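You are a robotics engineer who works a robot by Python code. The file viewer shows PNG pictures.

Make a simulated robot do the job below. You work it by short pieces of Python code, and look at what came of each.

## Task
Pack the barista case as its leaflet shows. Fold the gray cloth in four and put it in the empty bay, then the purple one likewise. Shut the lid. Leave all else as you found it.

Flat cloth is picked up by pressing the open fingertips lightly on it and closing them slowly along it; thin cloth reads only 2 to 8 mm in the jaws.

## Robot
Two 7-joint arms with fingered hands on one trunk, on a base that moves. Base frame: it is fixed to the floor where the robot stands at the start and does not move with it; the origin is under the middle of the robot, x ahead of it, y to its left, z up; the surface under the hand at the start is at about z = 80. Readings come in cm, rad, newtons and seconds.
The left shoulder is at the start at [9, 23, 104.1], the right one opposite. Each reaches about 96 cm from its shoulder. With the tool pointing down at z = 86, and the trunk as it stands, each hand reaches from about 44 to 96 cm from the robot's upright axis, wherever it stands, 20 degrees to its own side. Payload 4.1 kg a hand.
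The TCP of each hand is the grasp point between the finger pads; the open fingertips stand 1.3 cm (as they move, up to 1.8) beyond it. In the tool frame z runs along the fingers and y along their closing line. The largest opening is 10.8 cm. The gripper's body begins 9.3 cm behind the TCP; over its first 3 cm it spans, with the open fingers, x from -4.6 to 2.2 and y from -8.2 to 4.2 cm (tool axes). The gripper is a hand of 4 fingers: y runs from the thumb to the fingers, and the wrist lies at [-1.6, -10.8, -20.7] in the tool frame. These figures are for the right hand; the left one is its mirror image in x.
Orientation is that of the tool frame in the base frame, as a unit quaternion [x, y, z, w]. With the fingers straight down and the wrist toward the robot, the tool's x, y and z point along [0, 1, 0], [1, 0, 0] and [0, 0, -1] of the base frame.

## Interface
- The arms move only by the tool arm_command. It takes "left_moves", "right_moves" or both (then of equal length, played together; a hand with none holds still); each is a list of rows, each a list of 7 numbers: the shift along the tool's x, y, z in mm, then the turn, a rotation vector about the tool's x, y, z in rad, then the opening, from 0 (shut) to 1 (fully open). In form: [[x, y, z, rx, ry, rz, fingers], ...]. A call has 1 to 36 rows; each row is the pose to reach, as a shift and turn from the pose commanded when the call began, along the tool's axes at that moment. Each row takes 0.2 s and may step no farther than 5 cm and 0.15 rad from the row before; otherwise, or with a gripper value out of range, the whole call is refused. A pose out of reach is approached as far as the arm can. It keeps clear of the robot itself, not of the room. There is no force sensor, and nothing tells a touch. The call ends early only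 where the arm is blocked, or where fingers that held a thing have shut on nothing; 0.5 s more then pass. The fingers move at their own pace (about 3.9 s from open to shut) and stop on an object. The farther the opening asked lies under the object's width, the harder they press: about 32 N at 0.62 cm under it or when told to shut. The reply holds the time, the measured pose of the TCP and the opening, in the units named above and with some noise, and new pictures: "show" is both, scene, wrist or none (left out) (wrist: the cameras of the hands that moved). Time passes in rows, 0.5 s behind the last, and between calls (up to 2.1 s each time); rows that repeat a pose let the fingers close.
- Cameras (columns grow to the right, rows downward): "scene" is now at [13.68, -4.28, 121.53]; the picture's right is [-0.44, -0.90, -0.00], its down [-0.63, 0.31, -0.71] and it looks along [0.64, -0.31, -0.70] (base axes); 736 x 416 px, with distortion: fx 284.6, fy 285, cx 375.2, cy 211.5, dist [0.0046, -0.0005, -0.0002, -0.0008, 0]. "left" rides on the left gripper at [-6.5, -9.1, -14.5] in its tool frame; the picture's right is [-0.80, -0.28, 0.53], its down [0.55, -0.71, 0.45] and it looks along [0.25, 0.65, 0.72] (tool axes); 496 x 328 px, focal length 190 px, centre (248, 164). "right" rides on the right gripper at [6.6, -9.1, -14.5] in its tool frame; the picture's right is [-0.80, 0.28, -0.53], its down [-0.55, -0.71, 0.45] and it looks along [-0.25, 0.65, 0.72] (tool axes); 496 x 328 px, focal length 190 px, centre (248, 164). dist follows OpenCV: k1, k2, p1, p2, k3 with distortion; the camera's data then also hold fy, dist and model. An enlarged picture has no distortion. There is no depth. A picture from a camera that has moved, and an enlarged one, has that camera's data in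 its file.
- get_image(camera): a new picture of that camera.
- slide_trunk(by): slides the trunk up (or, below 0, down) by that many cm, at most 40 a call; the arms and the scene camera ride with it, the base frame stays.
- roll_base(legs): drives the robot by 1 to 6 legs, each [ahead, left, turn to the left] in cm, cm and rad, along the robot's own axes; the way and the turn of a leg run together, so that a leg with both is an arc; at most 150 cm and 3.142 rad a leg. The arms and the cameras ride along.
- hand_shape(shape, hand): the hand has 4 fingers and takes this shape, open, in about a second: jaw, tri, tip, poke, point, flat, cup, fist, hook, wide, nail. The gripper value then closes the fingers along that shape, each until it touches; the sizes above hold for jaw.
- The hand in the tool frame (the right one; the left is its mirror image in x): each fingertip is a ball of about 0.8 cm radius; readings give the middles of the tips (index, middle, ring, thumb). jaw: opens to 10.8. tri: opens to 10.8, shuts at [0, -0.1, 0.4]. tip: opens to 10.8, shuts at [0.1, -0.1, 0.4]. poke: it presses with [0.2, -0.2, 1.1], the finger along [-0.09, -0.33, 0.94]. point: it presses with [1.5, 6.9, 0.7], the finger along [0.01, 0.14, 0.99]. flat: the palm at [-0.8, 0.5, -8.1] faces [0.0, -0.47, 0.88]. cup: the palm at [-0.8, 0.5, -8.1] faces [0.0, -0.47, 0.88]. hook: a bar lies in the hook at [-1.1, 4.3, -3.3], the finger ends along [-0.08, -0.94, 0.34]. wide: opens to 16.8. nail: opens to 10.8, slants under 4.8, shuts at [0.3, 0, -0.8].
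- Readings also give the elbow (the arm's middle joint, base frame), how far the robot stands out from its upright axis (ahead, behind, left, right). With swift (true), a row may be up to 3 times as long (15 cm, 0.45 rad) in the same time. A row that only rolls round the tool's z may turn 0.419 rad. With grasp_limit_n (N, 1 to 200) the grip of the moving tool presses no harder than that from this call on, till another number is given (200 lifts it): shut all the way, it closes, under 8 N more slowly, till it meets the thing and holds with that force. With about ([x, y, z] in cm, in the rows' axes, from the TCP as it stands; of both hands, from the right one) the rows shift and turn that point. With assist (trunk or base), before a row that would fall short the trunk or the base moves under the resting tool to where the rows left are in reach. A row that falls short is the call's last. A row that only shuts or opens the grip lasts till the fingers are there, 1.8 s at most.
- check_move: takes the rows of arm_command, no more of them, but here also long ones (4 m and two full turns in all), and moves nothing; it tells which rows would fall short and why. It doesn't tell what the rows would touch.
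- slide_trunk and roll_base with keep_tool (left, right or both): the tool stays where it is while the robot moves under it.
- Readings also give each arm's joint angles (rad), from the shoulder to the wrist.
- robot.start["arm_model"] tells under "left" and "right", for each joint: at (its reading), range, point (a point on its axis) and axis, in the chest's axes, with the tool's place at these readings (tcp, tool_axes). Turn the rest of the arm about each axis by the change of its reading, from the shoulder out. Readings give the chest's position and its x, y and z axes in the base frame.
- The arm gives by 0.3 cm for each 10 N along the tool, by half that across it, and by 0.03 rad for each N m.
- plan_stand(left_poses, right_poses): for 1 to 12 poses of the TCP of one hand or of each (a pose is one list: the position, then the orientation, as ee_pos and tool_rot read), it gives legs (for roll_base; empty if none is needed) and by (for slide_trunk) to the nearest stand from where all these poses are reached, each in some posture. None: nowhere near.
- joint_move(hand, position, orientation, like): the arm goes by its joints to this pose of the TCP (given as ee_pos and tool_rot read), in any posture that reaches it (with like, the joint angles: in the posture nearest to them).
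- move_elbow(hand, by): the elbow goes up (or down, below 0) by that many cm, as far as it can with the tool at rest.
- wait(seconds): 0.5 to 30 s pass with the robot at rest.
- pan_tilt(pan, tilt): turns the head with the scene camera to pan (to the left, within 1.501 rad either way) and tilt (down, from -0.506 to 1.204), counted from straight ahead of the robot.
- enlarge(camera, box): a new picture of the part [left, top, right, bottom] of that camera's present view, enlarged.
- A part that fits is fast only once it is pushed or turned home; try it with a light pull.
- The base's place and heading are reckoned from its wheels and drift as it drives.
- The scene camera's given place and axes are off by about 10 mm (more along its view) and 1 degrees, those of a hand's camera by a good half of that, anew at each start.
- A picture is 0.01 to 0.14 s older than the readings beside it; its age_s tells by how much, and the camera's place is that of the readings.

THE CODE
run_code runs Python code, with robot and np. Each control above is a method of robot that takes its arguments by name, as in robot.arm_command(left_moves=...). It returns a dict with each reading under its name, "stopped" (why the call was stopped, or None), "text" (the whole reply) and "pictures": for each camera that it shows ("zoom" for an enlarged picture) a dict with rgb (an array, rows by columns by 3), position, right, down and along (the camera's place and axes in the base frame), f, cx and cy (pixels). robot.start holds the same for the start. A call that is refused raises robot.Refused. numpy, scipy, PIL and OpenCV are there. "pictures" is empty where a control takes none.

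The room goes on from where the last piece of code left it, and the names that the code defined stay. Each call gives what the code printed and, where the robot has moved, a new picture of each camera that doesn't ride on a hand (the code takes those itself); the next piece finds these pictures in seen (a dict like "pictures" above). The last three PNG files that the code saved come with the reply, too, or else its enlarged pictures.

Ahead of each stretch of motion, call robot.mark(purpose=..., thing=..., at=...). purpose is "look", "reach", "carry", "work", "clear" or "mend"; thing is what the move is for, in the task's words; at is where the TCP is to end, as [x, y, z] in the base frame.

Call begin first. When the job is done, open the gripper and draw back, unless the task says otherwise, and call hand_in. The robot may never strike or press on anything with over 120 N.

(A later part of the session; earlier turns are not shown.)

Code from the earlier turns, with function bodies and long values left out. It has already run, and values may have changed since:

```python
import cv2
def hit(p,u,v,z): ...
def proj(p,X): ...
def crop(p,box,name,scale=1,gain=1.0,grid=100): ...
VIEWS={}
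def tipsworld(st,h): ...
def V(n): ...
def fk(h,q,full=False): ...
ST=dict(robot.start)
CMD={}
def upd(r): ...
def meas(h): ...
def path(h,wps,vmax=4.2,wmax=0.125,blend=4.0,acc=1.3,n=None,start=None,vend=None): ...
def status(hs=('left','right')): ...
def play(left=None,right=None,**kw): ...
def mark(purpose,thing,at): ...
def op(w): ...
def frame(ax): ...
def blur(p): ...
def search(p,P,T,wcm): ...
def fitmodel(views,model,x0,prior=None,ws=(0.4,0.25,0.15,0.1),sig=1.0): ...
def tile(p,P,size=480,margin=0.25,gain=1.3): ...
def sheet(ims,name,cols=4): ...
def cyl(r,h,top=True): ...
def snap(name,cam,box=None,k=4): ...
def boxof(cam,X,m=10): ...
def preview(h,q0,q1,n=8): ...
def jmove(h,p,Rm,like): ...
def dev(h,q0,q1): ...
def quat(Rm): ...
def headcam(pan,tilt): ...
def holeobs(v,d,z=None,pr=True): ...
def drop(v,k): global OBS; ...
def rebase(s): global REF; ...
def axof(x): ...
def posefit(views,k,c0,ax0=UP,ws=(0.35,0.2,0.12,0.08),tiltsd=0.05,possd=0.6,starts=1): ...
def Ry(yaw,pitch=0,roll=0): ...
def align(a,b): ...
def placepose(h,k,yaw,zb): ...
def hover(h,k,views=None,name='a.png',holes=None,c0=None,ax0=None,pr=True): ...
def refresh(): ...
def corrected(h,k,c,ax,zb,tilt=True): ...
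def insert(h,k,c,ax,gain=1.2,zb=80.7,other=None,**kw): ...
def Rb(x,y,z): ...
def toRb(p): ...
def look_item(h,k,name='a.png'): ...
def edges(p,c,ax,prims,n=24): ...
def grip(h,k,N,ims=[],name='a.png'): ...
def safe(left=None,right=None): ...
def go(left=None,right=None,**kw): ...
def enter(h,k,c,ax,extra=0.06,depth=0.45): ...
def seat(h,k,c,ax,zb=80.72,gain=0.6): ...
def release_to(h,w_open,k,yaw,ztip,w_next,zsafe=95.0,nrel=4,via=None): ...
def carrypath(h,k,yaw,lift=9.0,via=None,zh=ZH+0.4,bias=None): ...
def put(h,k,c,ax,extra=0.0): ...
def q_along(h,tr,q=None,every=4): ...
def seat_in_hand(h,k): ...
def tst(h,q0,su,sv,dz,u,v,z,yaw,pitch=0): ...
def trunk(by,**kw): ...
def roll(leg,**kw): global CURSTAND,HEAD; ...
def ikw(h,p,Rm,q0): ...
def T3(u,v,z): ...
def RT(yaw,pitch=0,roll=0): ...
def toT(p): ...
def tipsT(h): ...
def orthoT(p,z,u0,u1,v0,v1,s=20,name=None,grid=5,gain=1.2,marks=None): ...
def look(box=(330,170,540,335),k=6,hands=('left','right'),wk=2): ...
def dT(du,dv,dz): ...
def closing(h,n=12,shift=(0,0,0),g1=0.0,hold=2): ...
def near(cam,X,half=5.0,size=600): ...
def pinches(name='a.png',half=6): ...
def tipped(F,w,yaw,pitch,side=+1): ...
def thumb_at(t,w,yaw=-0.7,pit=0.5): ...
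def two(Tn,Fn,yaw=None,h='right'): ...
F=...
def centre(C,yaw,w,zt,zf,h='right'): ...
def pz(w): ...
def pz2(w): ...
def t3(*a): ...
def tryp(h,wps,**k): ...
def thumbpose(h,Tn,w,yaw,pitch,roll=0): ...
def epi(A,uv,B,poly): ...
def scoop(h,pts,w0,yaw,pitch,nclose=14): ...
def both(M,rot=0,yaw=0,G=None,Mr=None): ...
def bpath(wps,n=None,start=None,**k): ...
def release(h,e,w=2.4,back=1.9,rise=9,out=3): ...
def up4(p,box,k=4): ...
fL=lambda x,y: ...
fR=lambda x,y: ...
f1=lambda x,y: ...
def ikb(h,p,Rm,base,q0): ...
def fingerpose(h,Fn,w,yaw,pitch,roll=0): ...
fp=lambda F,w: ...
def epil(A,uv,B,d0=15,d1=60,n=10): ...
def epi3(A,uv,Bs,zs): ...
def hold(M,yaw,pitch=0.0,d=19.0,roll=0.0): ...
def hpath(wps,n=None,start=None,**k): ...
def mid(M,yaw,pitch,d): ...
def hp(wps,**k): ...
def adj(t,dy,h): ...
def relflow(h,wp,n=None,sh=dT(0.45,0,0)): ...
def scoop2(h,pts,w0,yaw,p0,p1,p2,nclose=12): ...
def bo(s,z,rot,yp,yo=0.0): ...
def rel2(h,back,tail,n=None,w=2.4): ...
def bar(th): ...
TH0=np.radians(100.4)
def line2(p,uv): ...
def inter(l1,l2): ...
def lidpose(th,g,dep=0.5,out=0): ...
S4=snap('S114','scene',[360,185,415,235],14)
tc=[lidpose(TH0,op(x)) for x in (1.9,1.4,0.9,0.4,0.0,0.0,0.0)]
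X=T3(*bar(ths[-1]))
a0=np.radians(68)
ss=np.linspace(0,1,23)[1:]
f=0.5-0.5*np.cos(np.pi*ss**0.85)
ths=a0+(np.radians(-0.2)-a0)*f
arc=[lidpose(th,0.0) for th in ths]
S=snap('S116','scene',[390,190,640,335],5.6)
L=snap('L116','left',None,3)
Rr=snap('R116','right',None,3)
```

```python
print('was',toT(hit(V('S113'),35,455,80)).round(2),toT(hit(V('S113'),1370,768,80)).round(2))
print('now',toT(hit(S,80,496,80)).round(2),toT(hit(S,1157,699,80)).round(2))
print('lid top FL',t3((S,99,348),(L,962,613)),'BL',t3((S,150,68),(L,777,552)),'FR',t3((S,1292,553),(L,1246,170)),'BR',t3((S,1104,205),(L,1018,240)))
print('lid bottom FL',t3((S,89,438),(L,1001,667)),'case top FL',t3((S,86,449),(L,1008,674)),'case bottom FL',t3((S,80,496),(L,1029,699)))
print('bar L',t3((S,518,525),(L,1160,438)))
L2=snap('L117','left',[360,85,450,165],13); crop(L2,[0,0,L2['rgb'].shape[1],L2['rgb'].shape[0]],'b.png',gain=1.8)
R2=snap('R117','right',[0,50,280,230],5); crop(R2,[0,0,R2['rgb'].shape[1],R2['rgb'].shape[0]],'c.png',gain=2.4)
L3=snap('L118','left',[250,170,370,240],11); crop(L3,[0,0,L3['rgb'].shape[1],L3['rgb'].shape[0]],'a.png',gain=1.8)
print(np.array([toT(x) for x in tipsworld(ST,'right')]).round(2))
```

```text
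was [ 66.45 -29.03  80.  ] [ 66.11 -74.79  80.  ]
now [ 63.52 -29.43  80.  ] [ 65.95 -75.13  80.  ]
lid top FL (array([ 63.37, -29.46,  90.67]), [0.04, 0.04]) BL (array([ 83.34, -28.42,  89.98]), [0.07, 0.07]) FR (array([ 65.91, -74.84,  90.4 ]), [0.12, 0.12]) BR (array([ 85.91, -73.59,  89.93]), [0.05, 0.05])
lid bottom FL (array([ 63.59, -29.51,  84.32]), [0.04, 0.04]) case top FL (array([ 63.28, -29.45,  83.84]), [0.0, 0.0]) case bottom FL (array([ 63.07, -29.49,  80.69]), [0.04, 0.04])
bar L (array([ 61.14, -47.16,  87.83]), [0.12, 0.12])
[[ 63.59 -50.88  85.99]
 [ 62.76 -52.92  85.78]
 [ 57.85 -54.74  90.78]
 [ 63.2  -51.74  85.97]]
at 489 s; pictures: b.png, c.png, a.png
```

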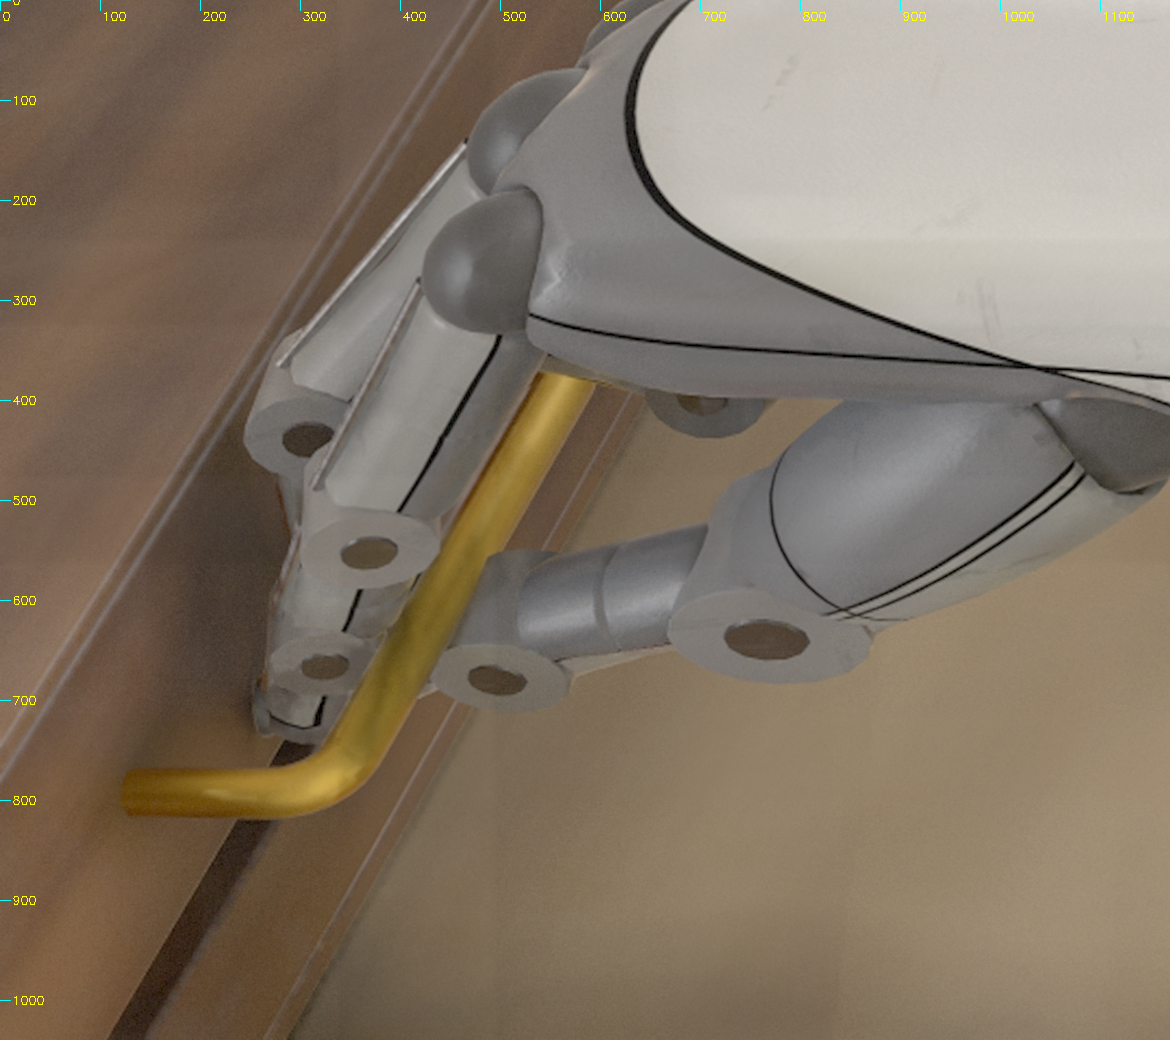

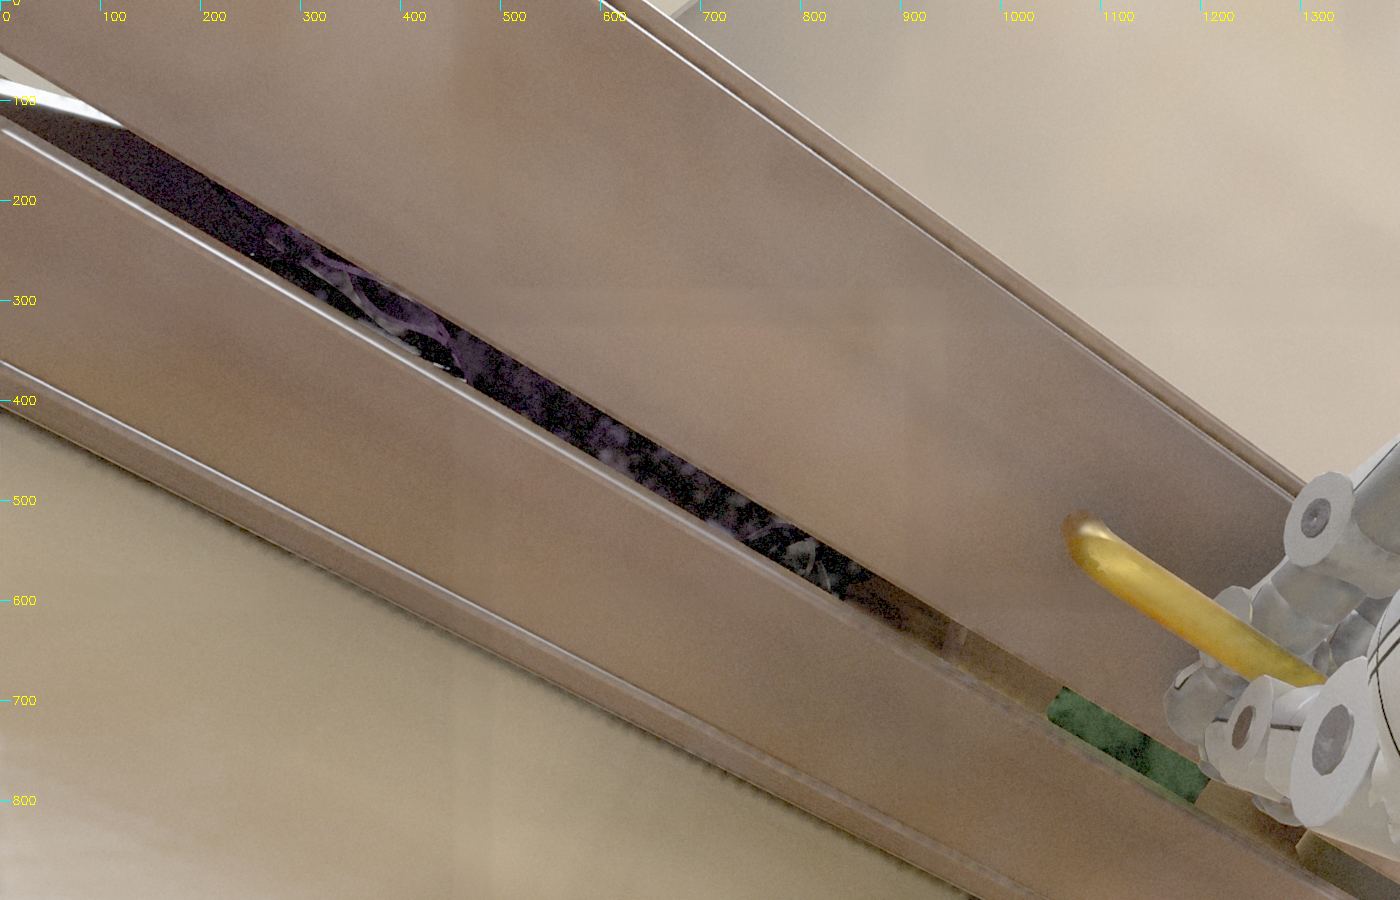

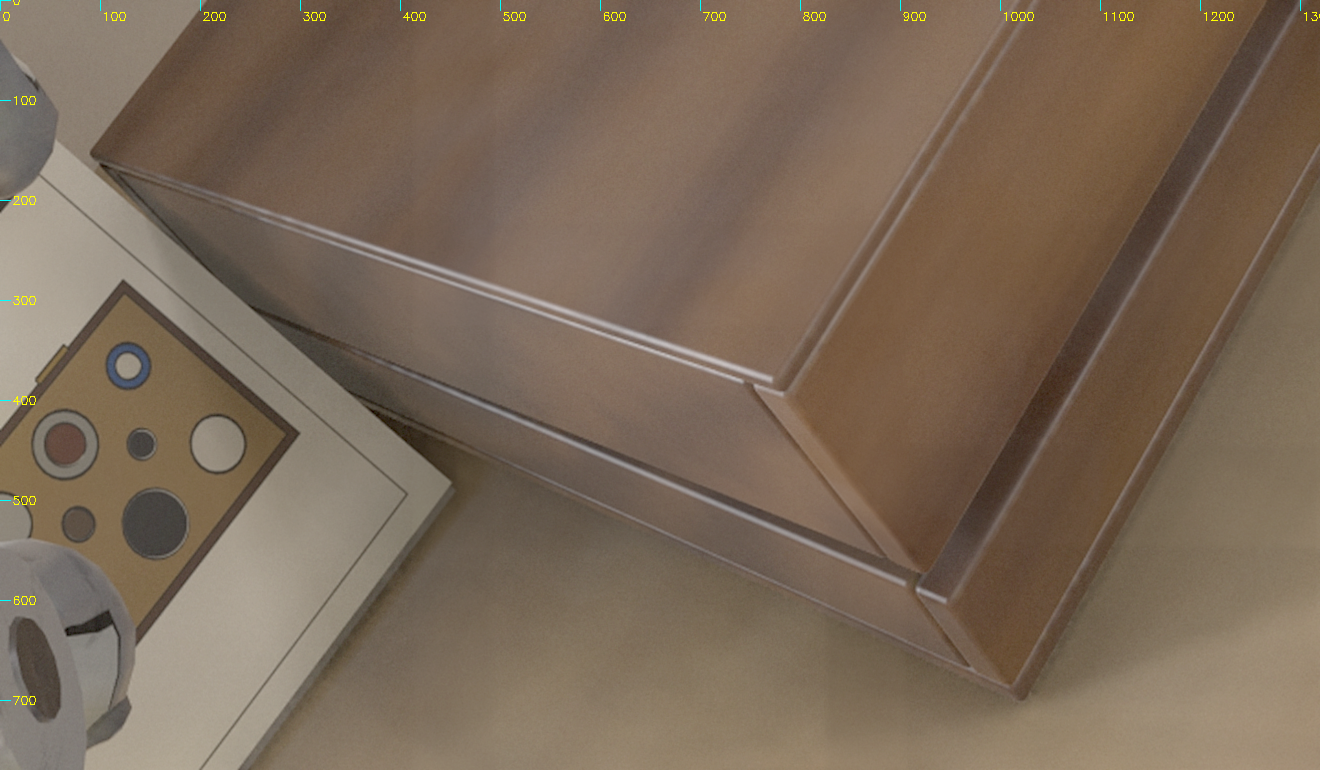

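```python
A=V('S113'); B=V('L101'); C=V('L104'); D=V('R104')
for k in ('L101','L104','R104','L99'): print(k,V(k)['rgb'].shape,toT(V(k)['position']).round(1))
print('orange',t3((A,695,162),(B,734,343)))
print('blue',t3((A,1190,253),(B,826,213)))
print('red',t3((A,1081,347),(B,893,243)))
print('green',t3((A,692,378),(B,945,385)))
print('tamper knob centre',t3((A,931,213),(B,785,281)))
print('brush',t3((A,823,283),(B,848,313)))
crop(B,[640,170,992,480],'a.png',gain=1.7)
ims=[cv2.resize((255*(V(k)['rgb'][y0:y1,x0:x1]/255.)**(1/1.7)).astype('uint8'),None,fx=3,fy=3,interpolation=cv2.INTER_CUBIC) for k,(x0,y0,x1,y1) in (('L101',(660,170,992,480)),('L104',(500,10,832,320)))]
sheet(ims,'a.png',2)
# lid inner depth from the open lid
L2o=V('L110'); S2o=V('S110'); R2o=V('R110')
print('lid outer front-left',t3((S2o,85,150),(R2o,241,135)),'inner front-left',t3((S2o,103,170),(R2o,243,170)))
print('inner deep corner'); epi3(R2o,(300,213),[S2o],[102.2,102.4,102.6,102.8])
```

```text
L101 (656, 992, 3) [ 66.3 -31.2 108.8]
L104 (656, 992, 3) [ 42.  -18.6 109.3]
R104 (656, 992, 3) [ 53.4 -47.6 110.5]
L99 (656, 992, 3) [ 63.6 -30.8 107. ]
orange (array([ 80.92, -51.49,  88.23]), [0.03, 0.03])
blue (array([ 81.05, -68.96,  88.1 ]), [0.04, 0.04])
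red (array([ 75.93, -64.71,  87.2 ]), [0.03, 0.03])
green (array([ 70.92, -51.34,  86.98]), [0.1, 0.1])
tamper knob centre (array([ 81.21, -60.23,  87.39]), [0.17, 0.17])
brush (array([ 75.89, -55.76,  87.91]), [0.03, 0.03])
lid outer front-left (array([ 90.8 , -29.2 , 104.04]), [0.06, 0.06]) inner front-left (array([ 90.44, -30.07, 103.35]), [0.01, 0.01])
inner deep corner
    [ 97.2 -29.6 102.2] [[106.0, 136.0]]
    [ 96.1 -30.1 102.4] [[113.0, 141.0]]
    [ 95.  -30.5 102.6] [[121.0, 147.0]]
    [ 94.  -30.9 102.8] [[129.0, 153.0]]
at 489 s; pictures: a.png
```

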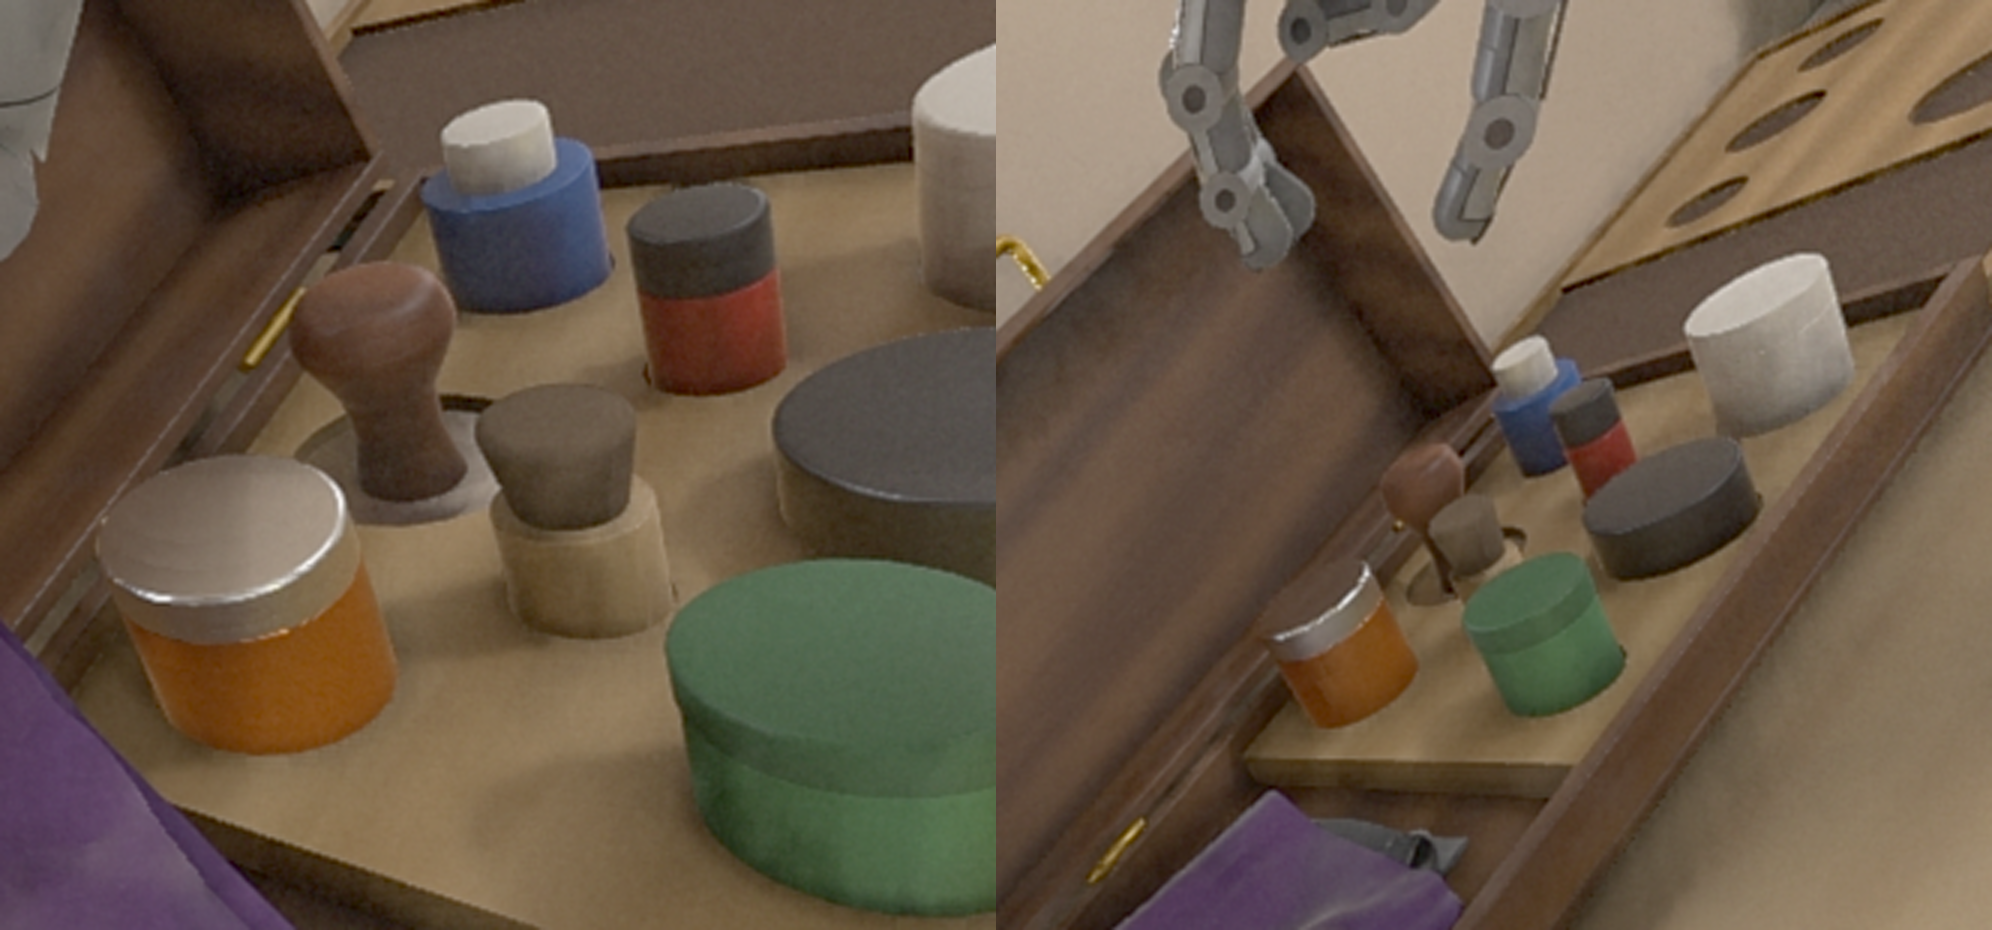

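```python
print('white',t3((V('S113'),1256,491),(V('L104'),757,108)))
def jpts(st,h='right'):
    Cx=np.array(st['chest axes']).T; cp=np.array(st['chest position']); r=fk(h,np.array(st[h+'_joint angles']),True)
    return [Cx@x+cp for x in r[2]],[Cx@x for x in r[3]] if len(r)>3 else None
P,Ax=jpts(ST)
for p_,a_ in zip(P,Ax or P): print(toT(p_).round(1),toT(a_).round(2))
S5=snap('S118','scene',[440,300,620,416],7); crop(S5,[0,0,S5['rgb'].shape[1],S5['rgb'].shape[0]],'a.png',gain=1.5)
```

```text
white (array([ 70.39, -69.1 ,  87.33]), [0.19, 0.19])
[  9.8 -51.7 122.1] [-0.02 -0.95  0.3 ]
[ 10.  -59.  122.2] [-0.99 -0.03 -0.14]
[ 11.5 -65.  112.5] [ 0.13 -0.52 -0.84]
[ 17.3 -77.   89. ] [ 0.67 -0.58  0.46]
[ 25.2 -69.9  86.4] [0.65 0.76 0.02]
[ 40.6 -53.6  93.1] [ 0.13 -0.13  0.98]
[ 46.1 -53.6  92.4] [ 0.99  0.   -0.13]
at 489 s; pictures: a.png
```

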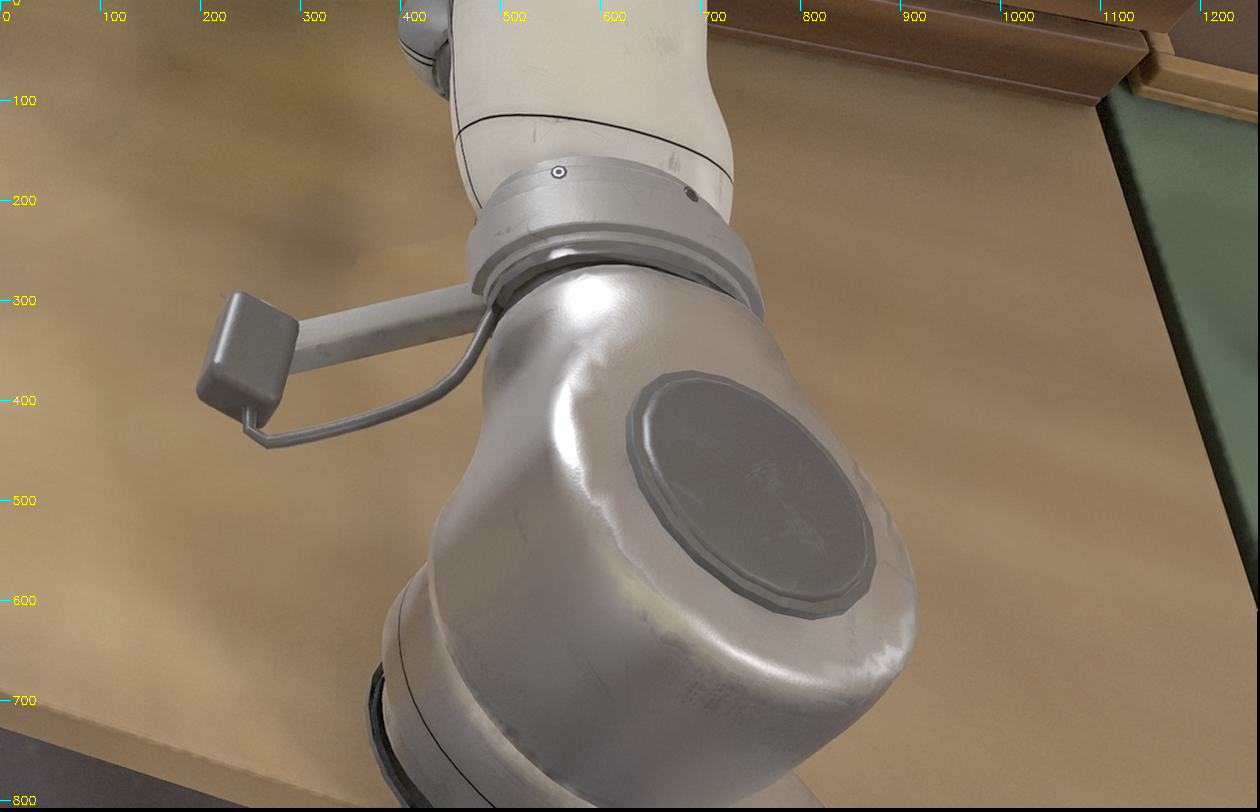

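```python
for k,uv in (('S99',(937,353)),('S100',(912,268)),('S101',(968,208))):
    p=V(k); P0,A0=jpts(VIEWS[k]['st']); best=None
    for s in np.arange(-16,16,0.1):
        e=np.linalg.norm(proj(p,P0[5]+A0[5]*s)-uv)
        if best is None or e<best[0]: best=(round(e,1),round(s,1))
    X=P0[5]+A0[5]*best[1]; d=(X-p['position'])@p['along']; print(k,p['rgb'].shape,best,'px per cm',round(p['f']/d,1))
for s in (-9,-10,-11,-12,-13):
    c=P[5]+Ax[5]*s; a=Ax[5]; e1=np.cross(a,[0,0,1]); e1/=np.linalg.norm(e1); e2=np.cross(a,e1)
    ring=np.array([c+3.0*(np.cos(t)*e1+np.sin(t)*e2) for t in np.linspace(0,6.283,40)]); uv=np.array([proj(S5,x) for x in ring])
    print(s,toT(c).round(1),'leftmost px',uv[uv[:,0].argmin()].round(),'lowest',toT(ring[ring[:,2].argmin()]).round(1))
```

```text
S99 (980, 1050, 3) (np.float64(6.1), np.float64(-10.1)) px per cm 45.9
S100 (980, 1050, 3) (np.float64(4.1), np.float64(-10.1)) px per cm 44.9
S101 (980, 1050, 3) (np.float64(4.7), np.float64(-10.1)) px per cm 45.3
-9 [ 39.4 -52.4  84.3] leftmost px [363. 683.] lowest [ 41.6 -54.4  83.7]
-10 [ 39.3 -52.3  83.3] leftmost px [347. 700.] lowest [ 41.5 -54.3  82.7]
-11 [ 39.2 -52.2  82.3] leftmost px [331. 716.] lowest [ 41.3 -54.2  81.8]
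-12 [ 39.  -52.   81.3] leftmost px [316. 732.] lowest [ 41.2 -54.   80.8]
-13 [ 38.9 -51.9  80.4] leftmost px [301. 748.] lowest [ 41.1 -53.9  79.8]
at 489 s; pictures: none, as the robot has not moved
```

```python
pm,_=meas('right'); Rm=CMD['right'][1]; z=Rm[:,2]
p0=pm+np.array([-0.05,0,0.05])
t=[((CMD['right'][0]+p0)/2,Rm,op(0.6)),(p0,Rm,op(1.2)),(p0-z*0.35,Rm,op(1.7)),(p0-z*0.8,Rm,op(2.1))]
t+=path('right',[(p0-z*2.2,Rm,op(2.3),0.7),(p0-z*5.2,Rm,op(2.3),1.3),(T3(60.5,-52,95),RT(0,0.6),op(2.3),2.0)],start=t[-1],blend=1.2)
mark('clear','lid',t[-1][0])
go(right=t)
S=snap('S119','scene',[390,190,640,335],5.6); crop(S,[0,0,S['rgb'].shape[1],S['rgb'].shape[0]],'a.png',gain=1.6)
Rr=snap('R119','right',None,3); crop(Rr,[0,0,Rr['rgb'].shape[1],Rr['rgb'].shape[0]],'c.png',gain=1.8)
L3=snap('L119','left',[250,170,370,240],11); crop(L3,[0,0,L3['rgb'].shape[1],L3['rgb'].shape[0]],'b.png',gain=1.8)
```

```text
right [ 53.29 -59.48  94.98] dp [ 0.08 -0.04 -0.02] dr [ 0.0035 -0.0074  0.003 ] w 2.34 q [ 0.28  0.6  -0.8   2.28 -0.44 -1.29  1.08] elb [12.0, -80.9, 91.3]
at 492 s; pictures: scene, a.png, c.png, b.png
```

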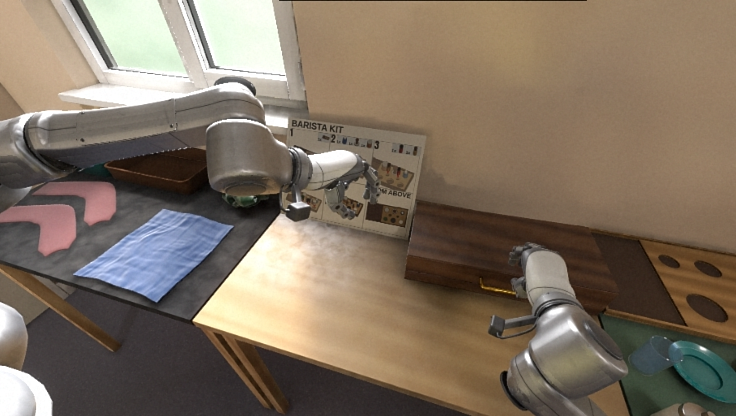

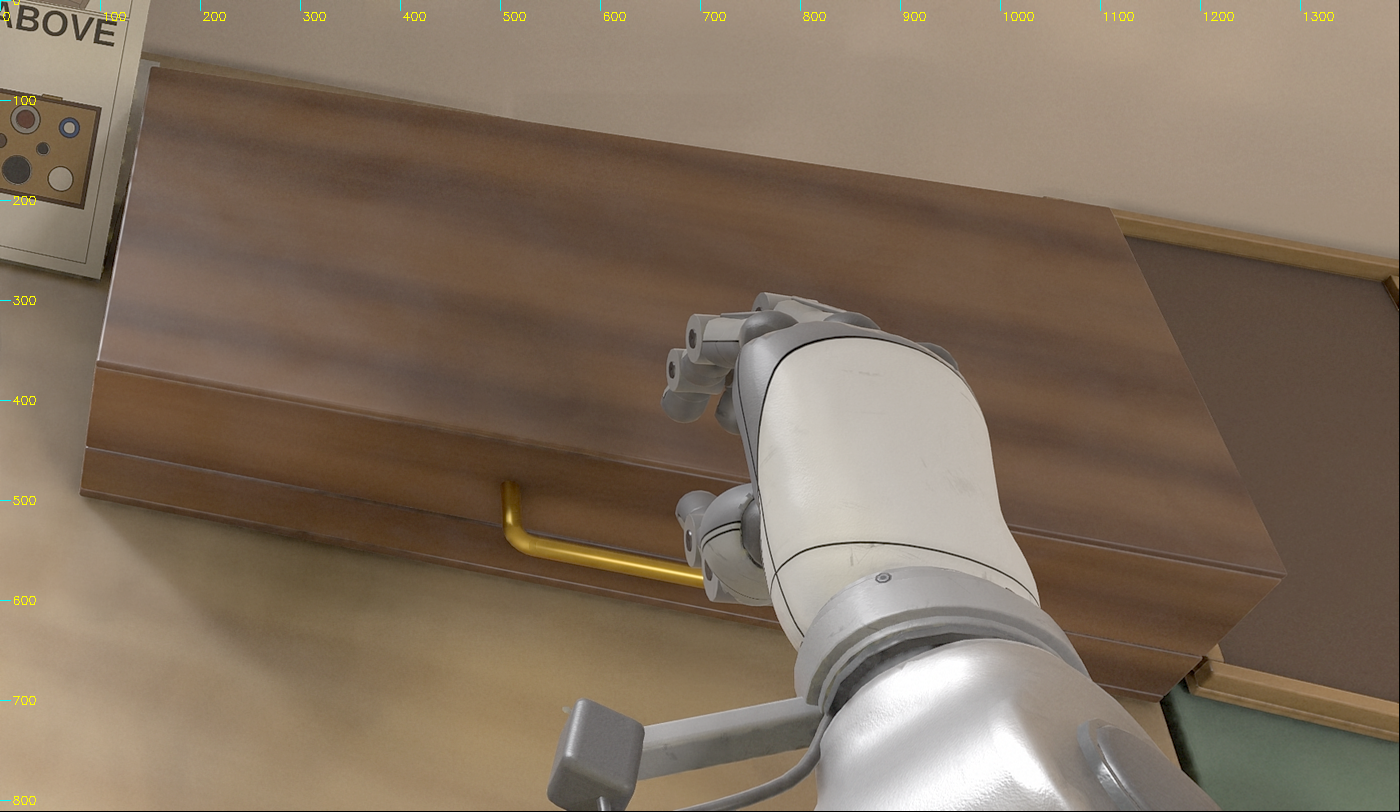

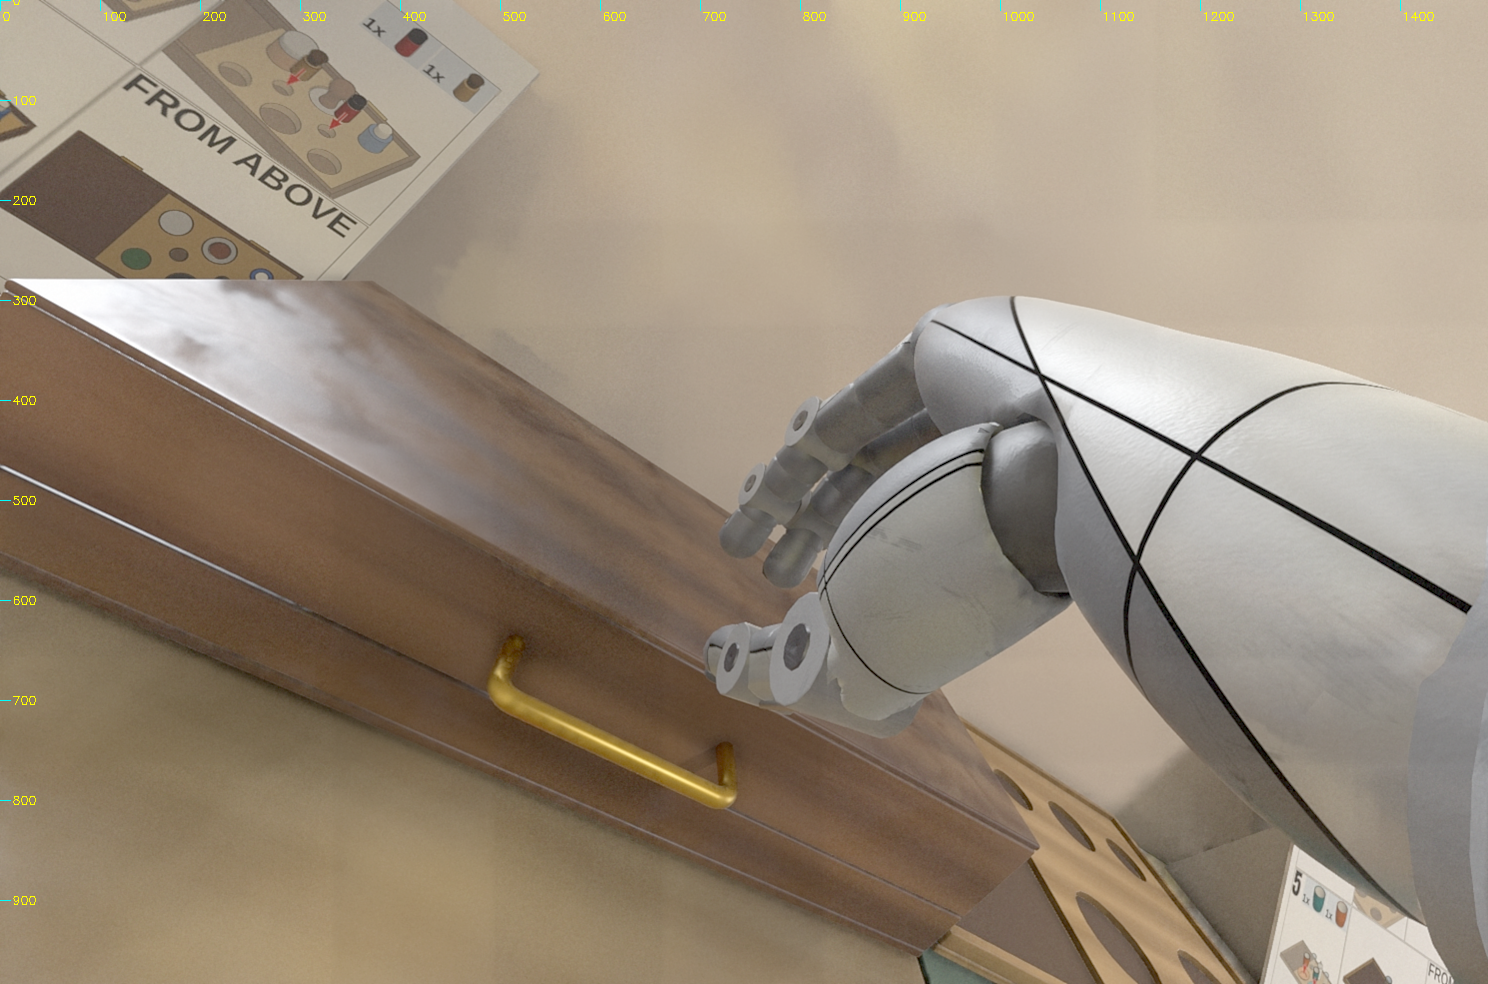

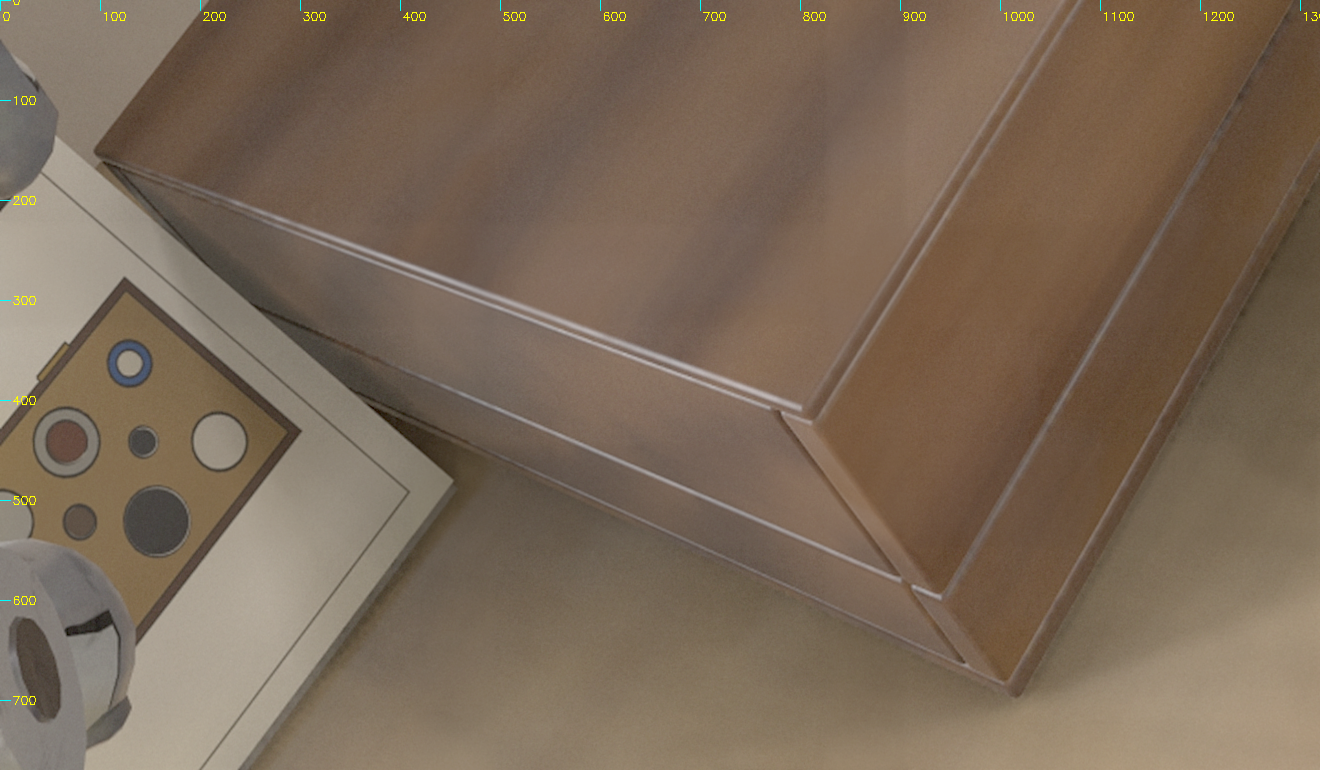

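```python
wr=[(T3(56,-56,103),RT(0.15,0.4),1.0,1.2)]
wl=[(T3(55,-15,107),RT(-0.55,0.3),1.0,1.0)]
tr=path('right',wr,n=14); tl=path('left',wl,n=14)
mark('clear','lid',tr[-1][0])
go(left=tl,right=tr)
print('tray corner',toT(hit(V('S115'),1228,1075,82)).round(2),toT(hit(V('S119'),1203,664,82)).round(2))
print('case',toT(hit(V('S119'),80,495,80)).round(2),toT(hit(V('S119'),1161,701,80)).round(2))
F=snap('S120','scene',None,2); crop(F,[0,0,F['rgb'].shape[1],F['rgb'].shape[0]],'a.png',gain=1.4)
ims=[orthoT(V(k),81,36,100,-110,-20,s=10,grid=10,gain=1.5) for k in ('S4','S120')]
sheet(ims,'b.png',2)
```

```text
Traceback (most recent call last):
  File "code219", line 6, in <module>
    go(left=tl,right=tr)
    ~~^^^^^^^^^^^^^^^^^^
  File "code37", line 9, in go
    safe(left,right); return play(left=left,right=right,**kw)
    ~~~~^^^^^^^^^^^^
  File "code37", line 7, in safe
    if not t.startswith('every row'): raise RuntimeError(t)
                                      ^^^^^^^^^^^^^^^^^^^^^
RuntimeError: right hand would fall short: row 13, 14 (row 13: the arm would meet the robot's body; short by 1.0 cm and 0.017 rad; another posture of the arm reaches the last pose; with assist the robot looks for a place from which the rows are in reach)
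left fingertips at the last pose, as now bent (base frame): [[53.6, -24.3, 107.8], [54.8, -22.9, 107.8], [52.1, -18.4, 113.0], [50.7, -20.4, 106.5]]
right fingertips at the last pose, as now bent (base frame): [[50.2, -61.8, 103.3], [50.2, -63.8, 103.3], [45.2, -65.6, 108.1], [46.6, -63.0, 101.9]]
at 492 s; pictures: scene
```

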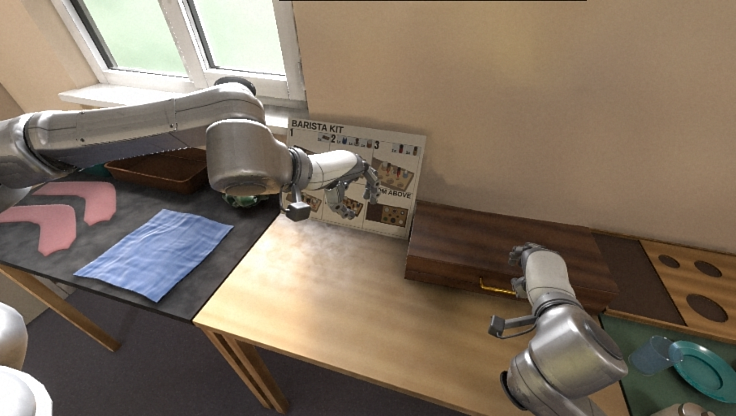

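```python
for wr in ([(T3(59,-53,104),RT(0.1,0.4),1.0,1.2)],[(T3(61,-52,104),RT(0.05,0.4),1.0,1.2)]):
    tr=path('right',wr,n=14); tl=path('left',[(T3(56,-17,107),RT(-0.55,0.3),1.0,1.0)],n=14)
    try: safe(tl,tr); break
    except Exception as ex: print(str(ex)[:200])
mark('clear','lid',tr[-1][0])
go(left=tl,right=tr)
print('tray corner',toT(hit(V('S115'),1228,1075,82)).round(2),toT(hit(V('S119'),1203,664,82)).round(2))
print('case',toT(hit(V('S119'),80,495,80)).round(2),toT(hit(V('S119'),1161,701,80)).round(2))
F=snap('S120','scene',None,2); crop(F,[0,0,F['rgb'].shape[1],F['rgb'].shape[0]],'a.png',gain=1.4)
ims=[orthoT(V(k),81,36,100,-110,-20,s=10,grid=10,gain=1.5) for k in ('S4','S120')]
sheet(ims,'b.png',2)
Rr=snap('R120','right',None,3); crop(Rr,[0,0,Rr['rgb'].shape[1],Rr['rgb'].shape[0]],'c.png',gain=1.8)
```

```text
left [ 53.08 -24.13 107.45] dp [-0.23  0.02  0.45] dr [ 0.0029 -0.001  -0.0059] w 10.46 q [ 0.96  1.46 -0.78  2.28 -2.02  0.84 -2.42] elb [31.2, 19.2, 125.4]
right [ 51.64 -60.31 103.95] dp [ 0.04 -0.08 -0.05] dr [ 0.0044 -0.0076 -0.006 ] w 10.13 q [ 0.51  0.68 -0.63  2.5   0.11 -1.66  0.95] elb [19.8, -83.8, 97.1]
tray corner [ 66.75 -75.74  82.  ] [ 66.78 -75.97  82.  ]
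case [ 63.64 -29.39  80.  ] [ 65.98 -75.13  80.  ]
at 496 s; pictures: scene, a.png, b.png, c.png
```

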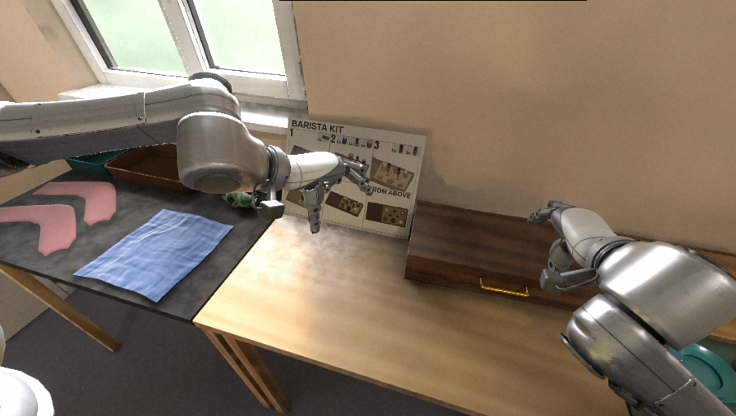

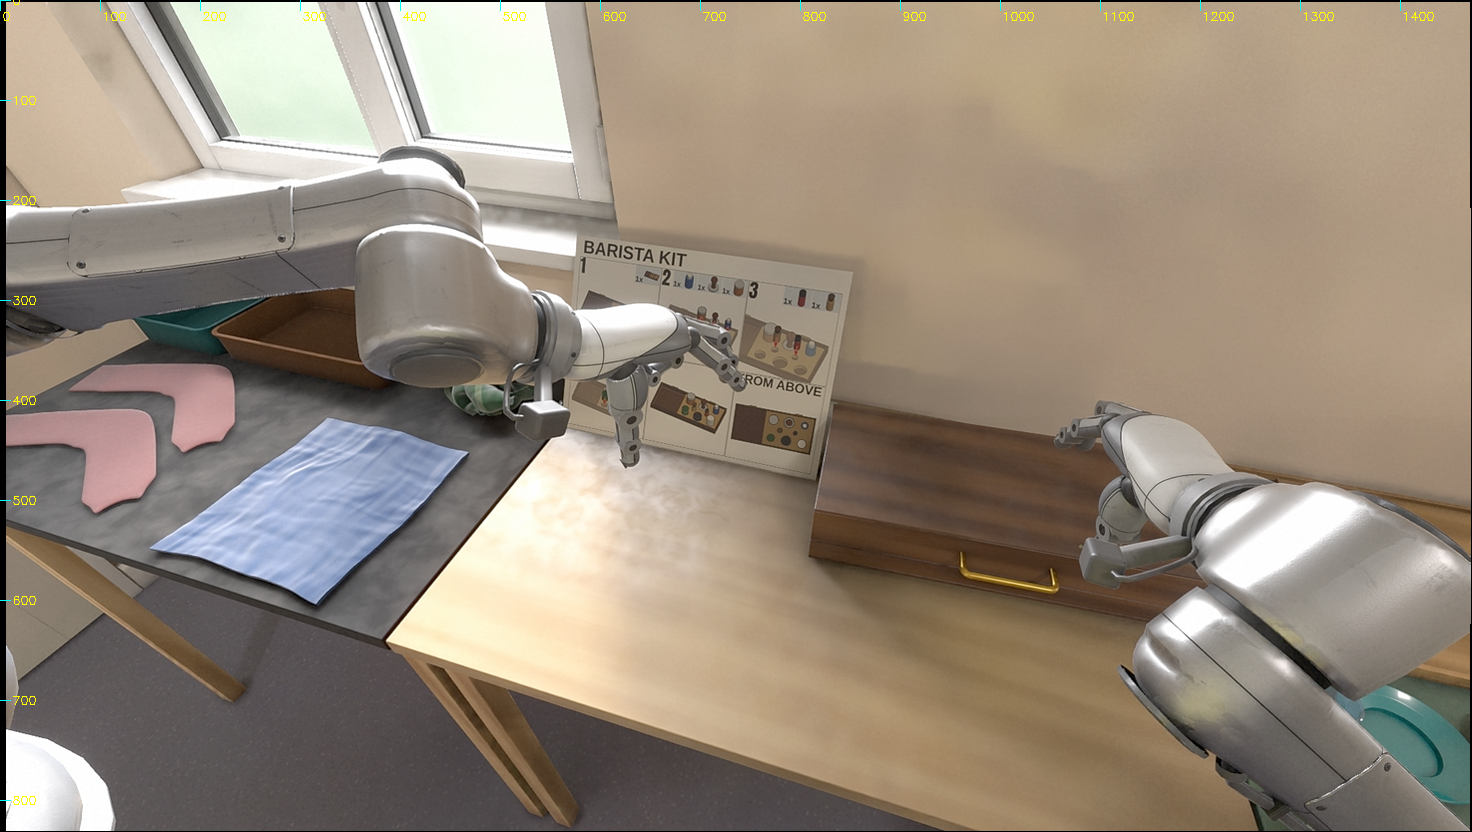

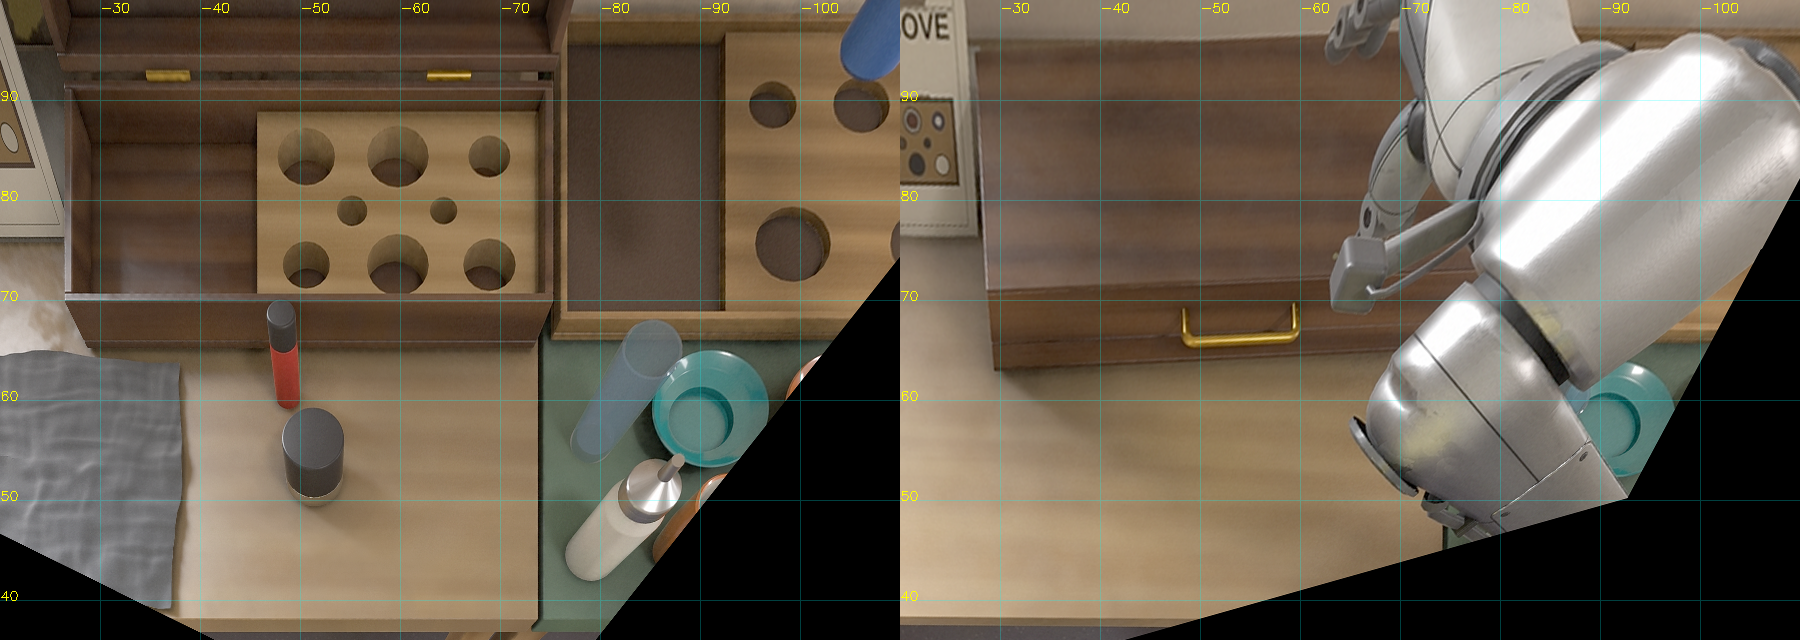

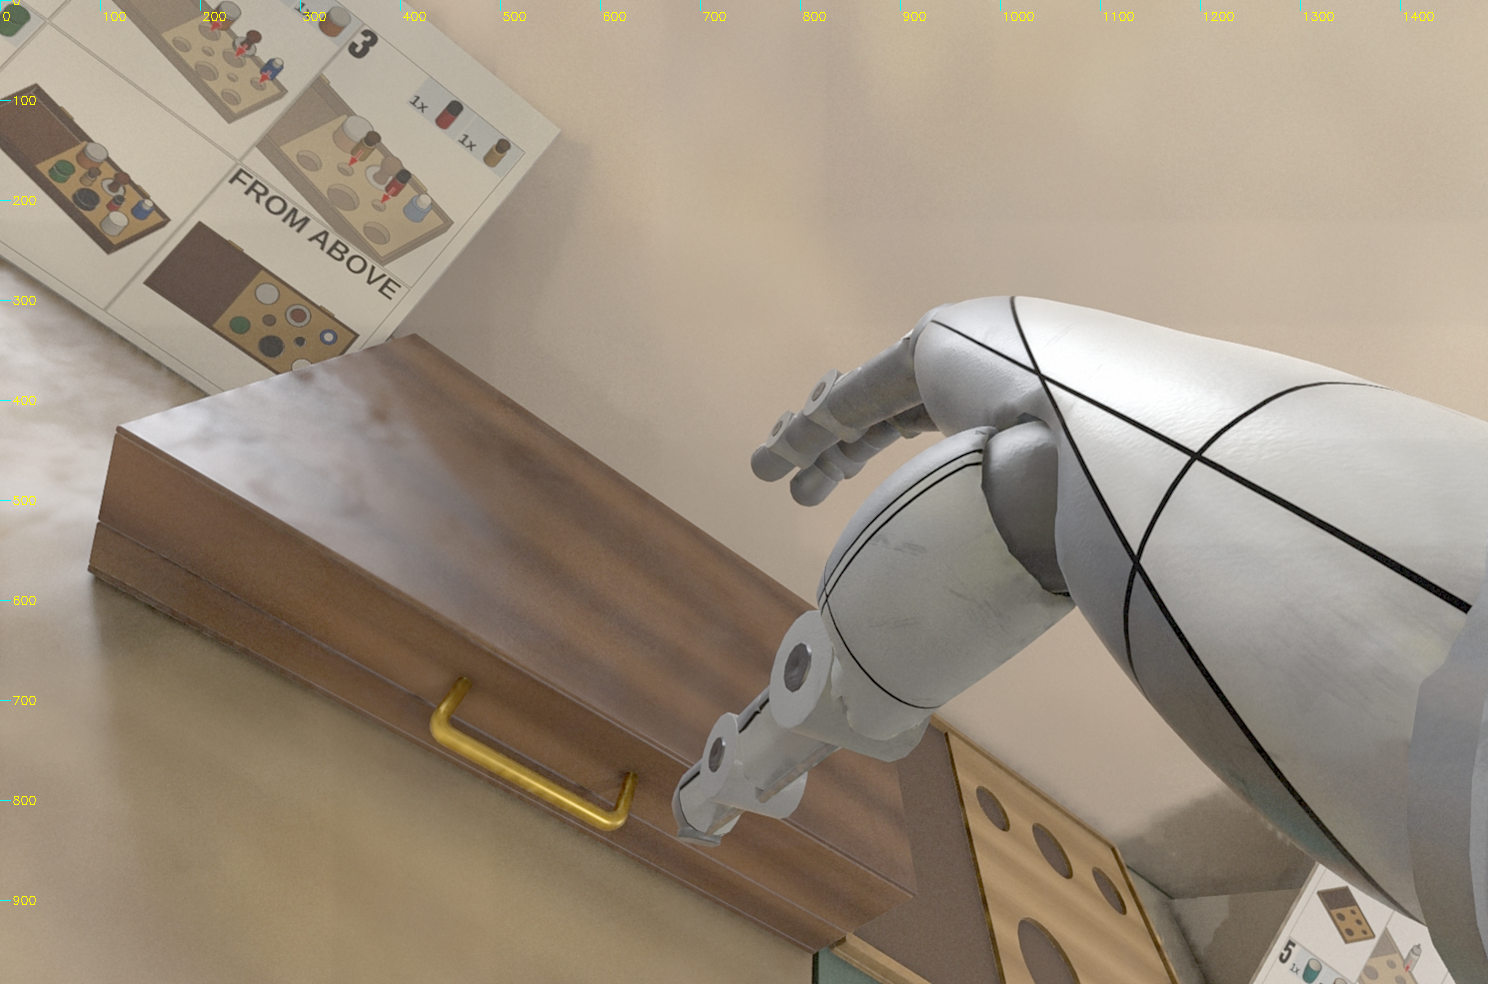

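Request:
hand_in()

```text
Handed in.
```

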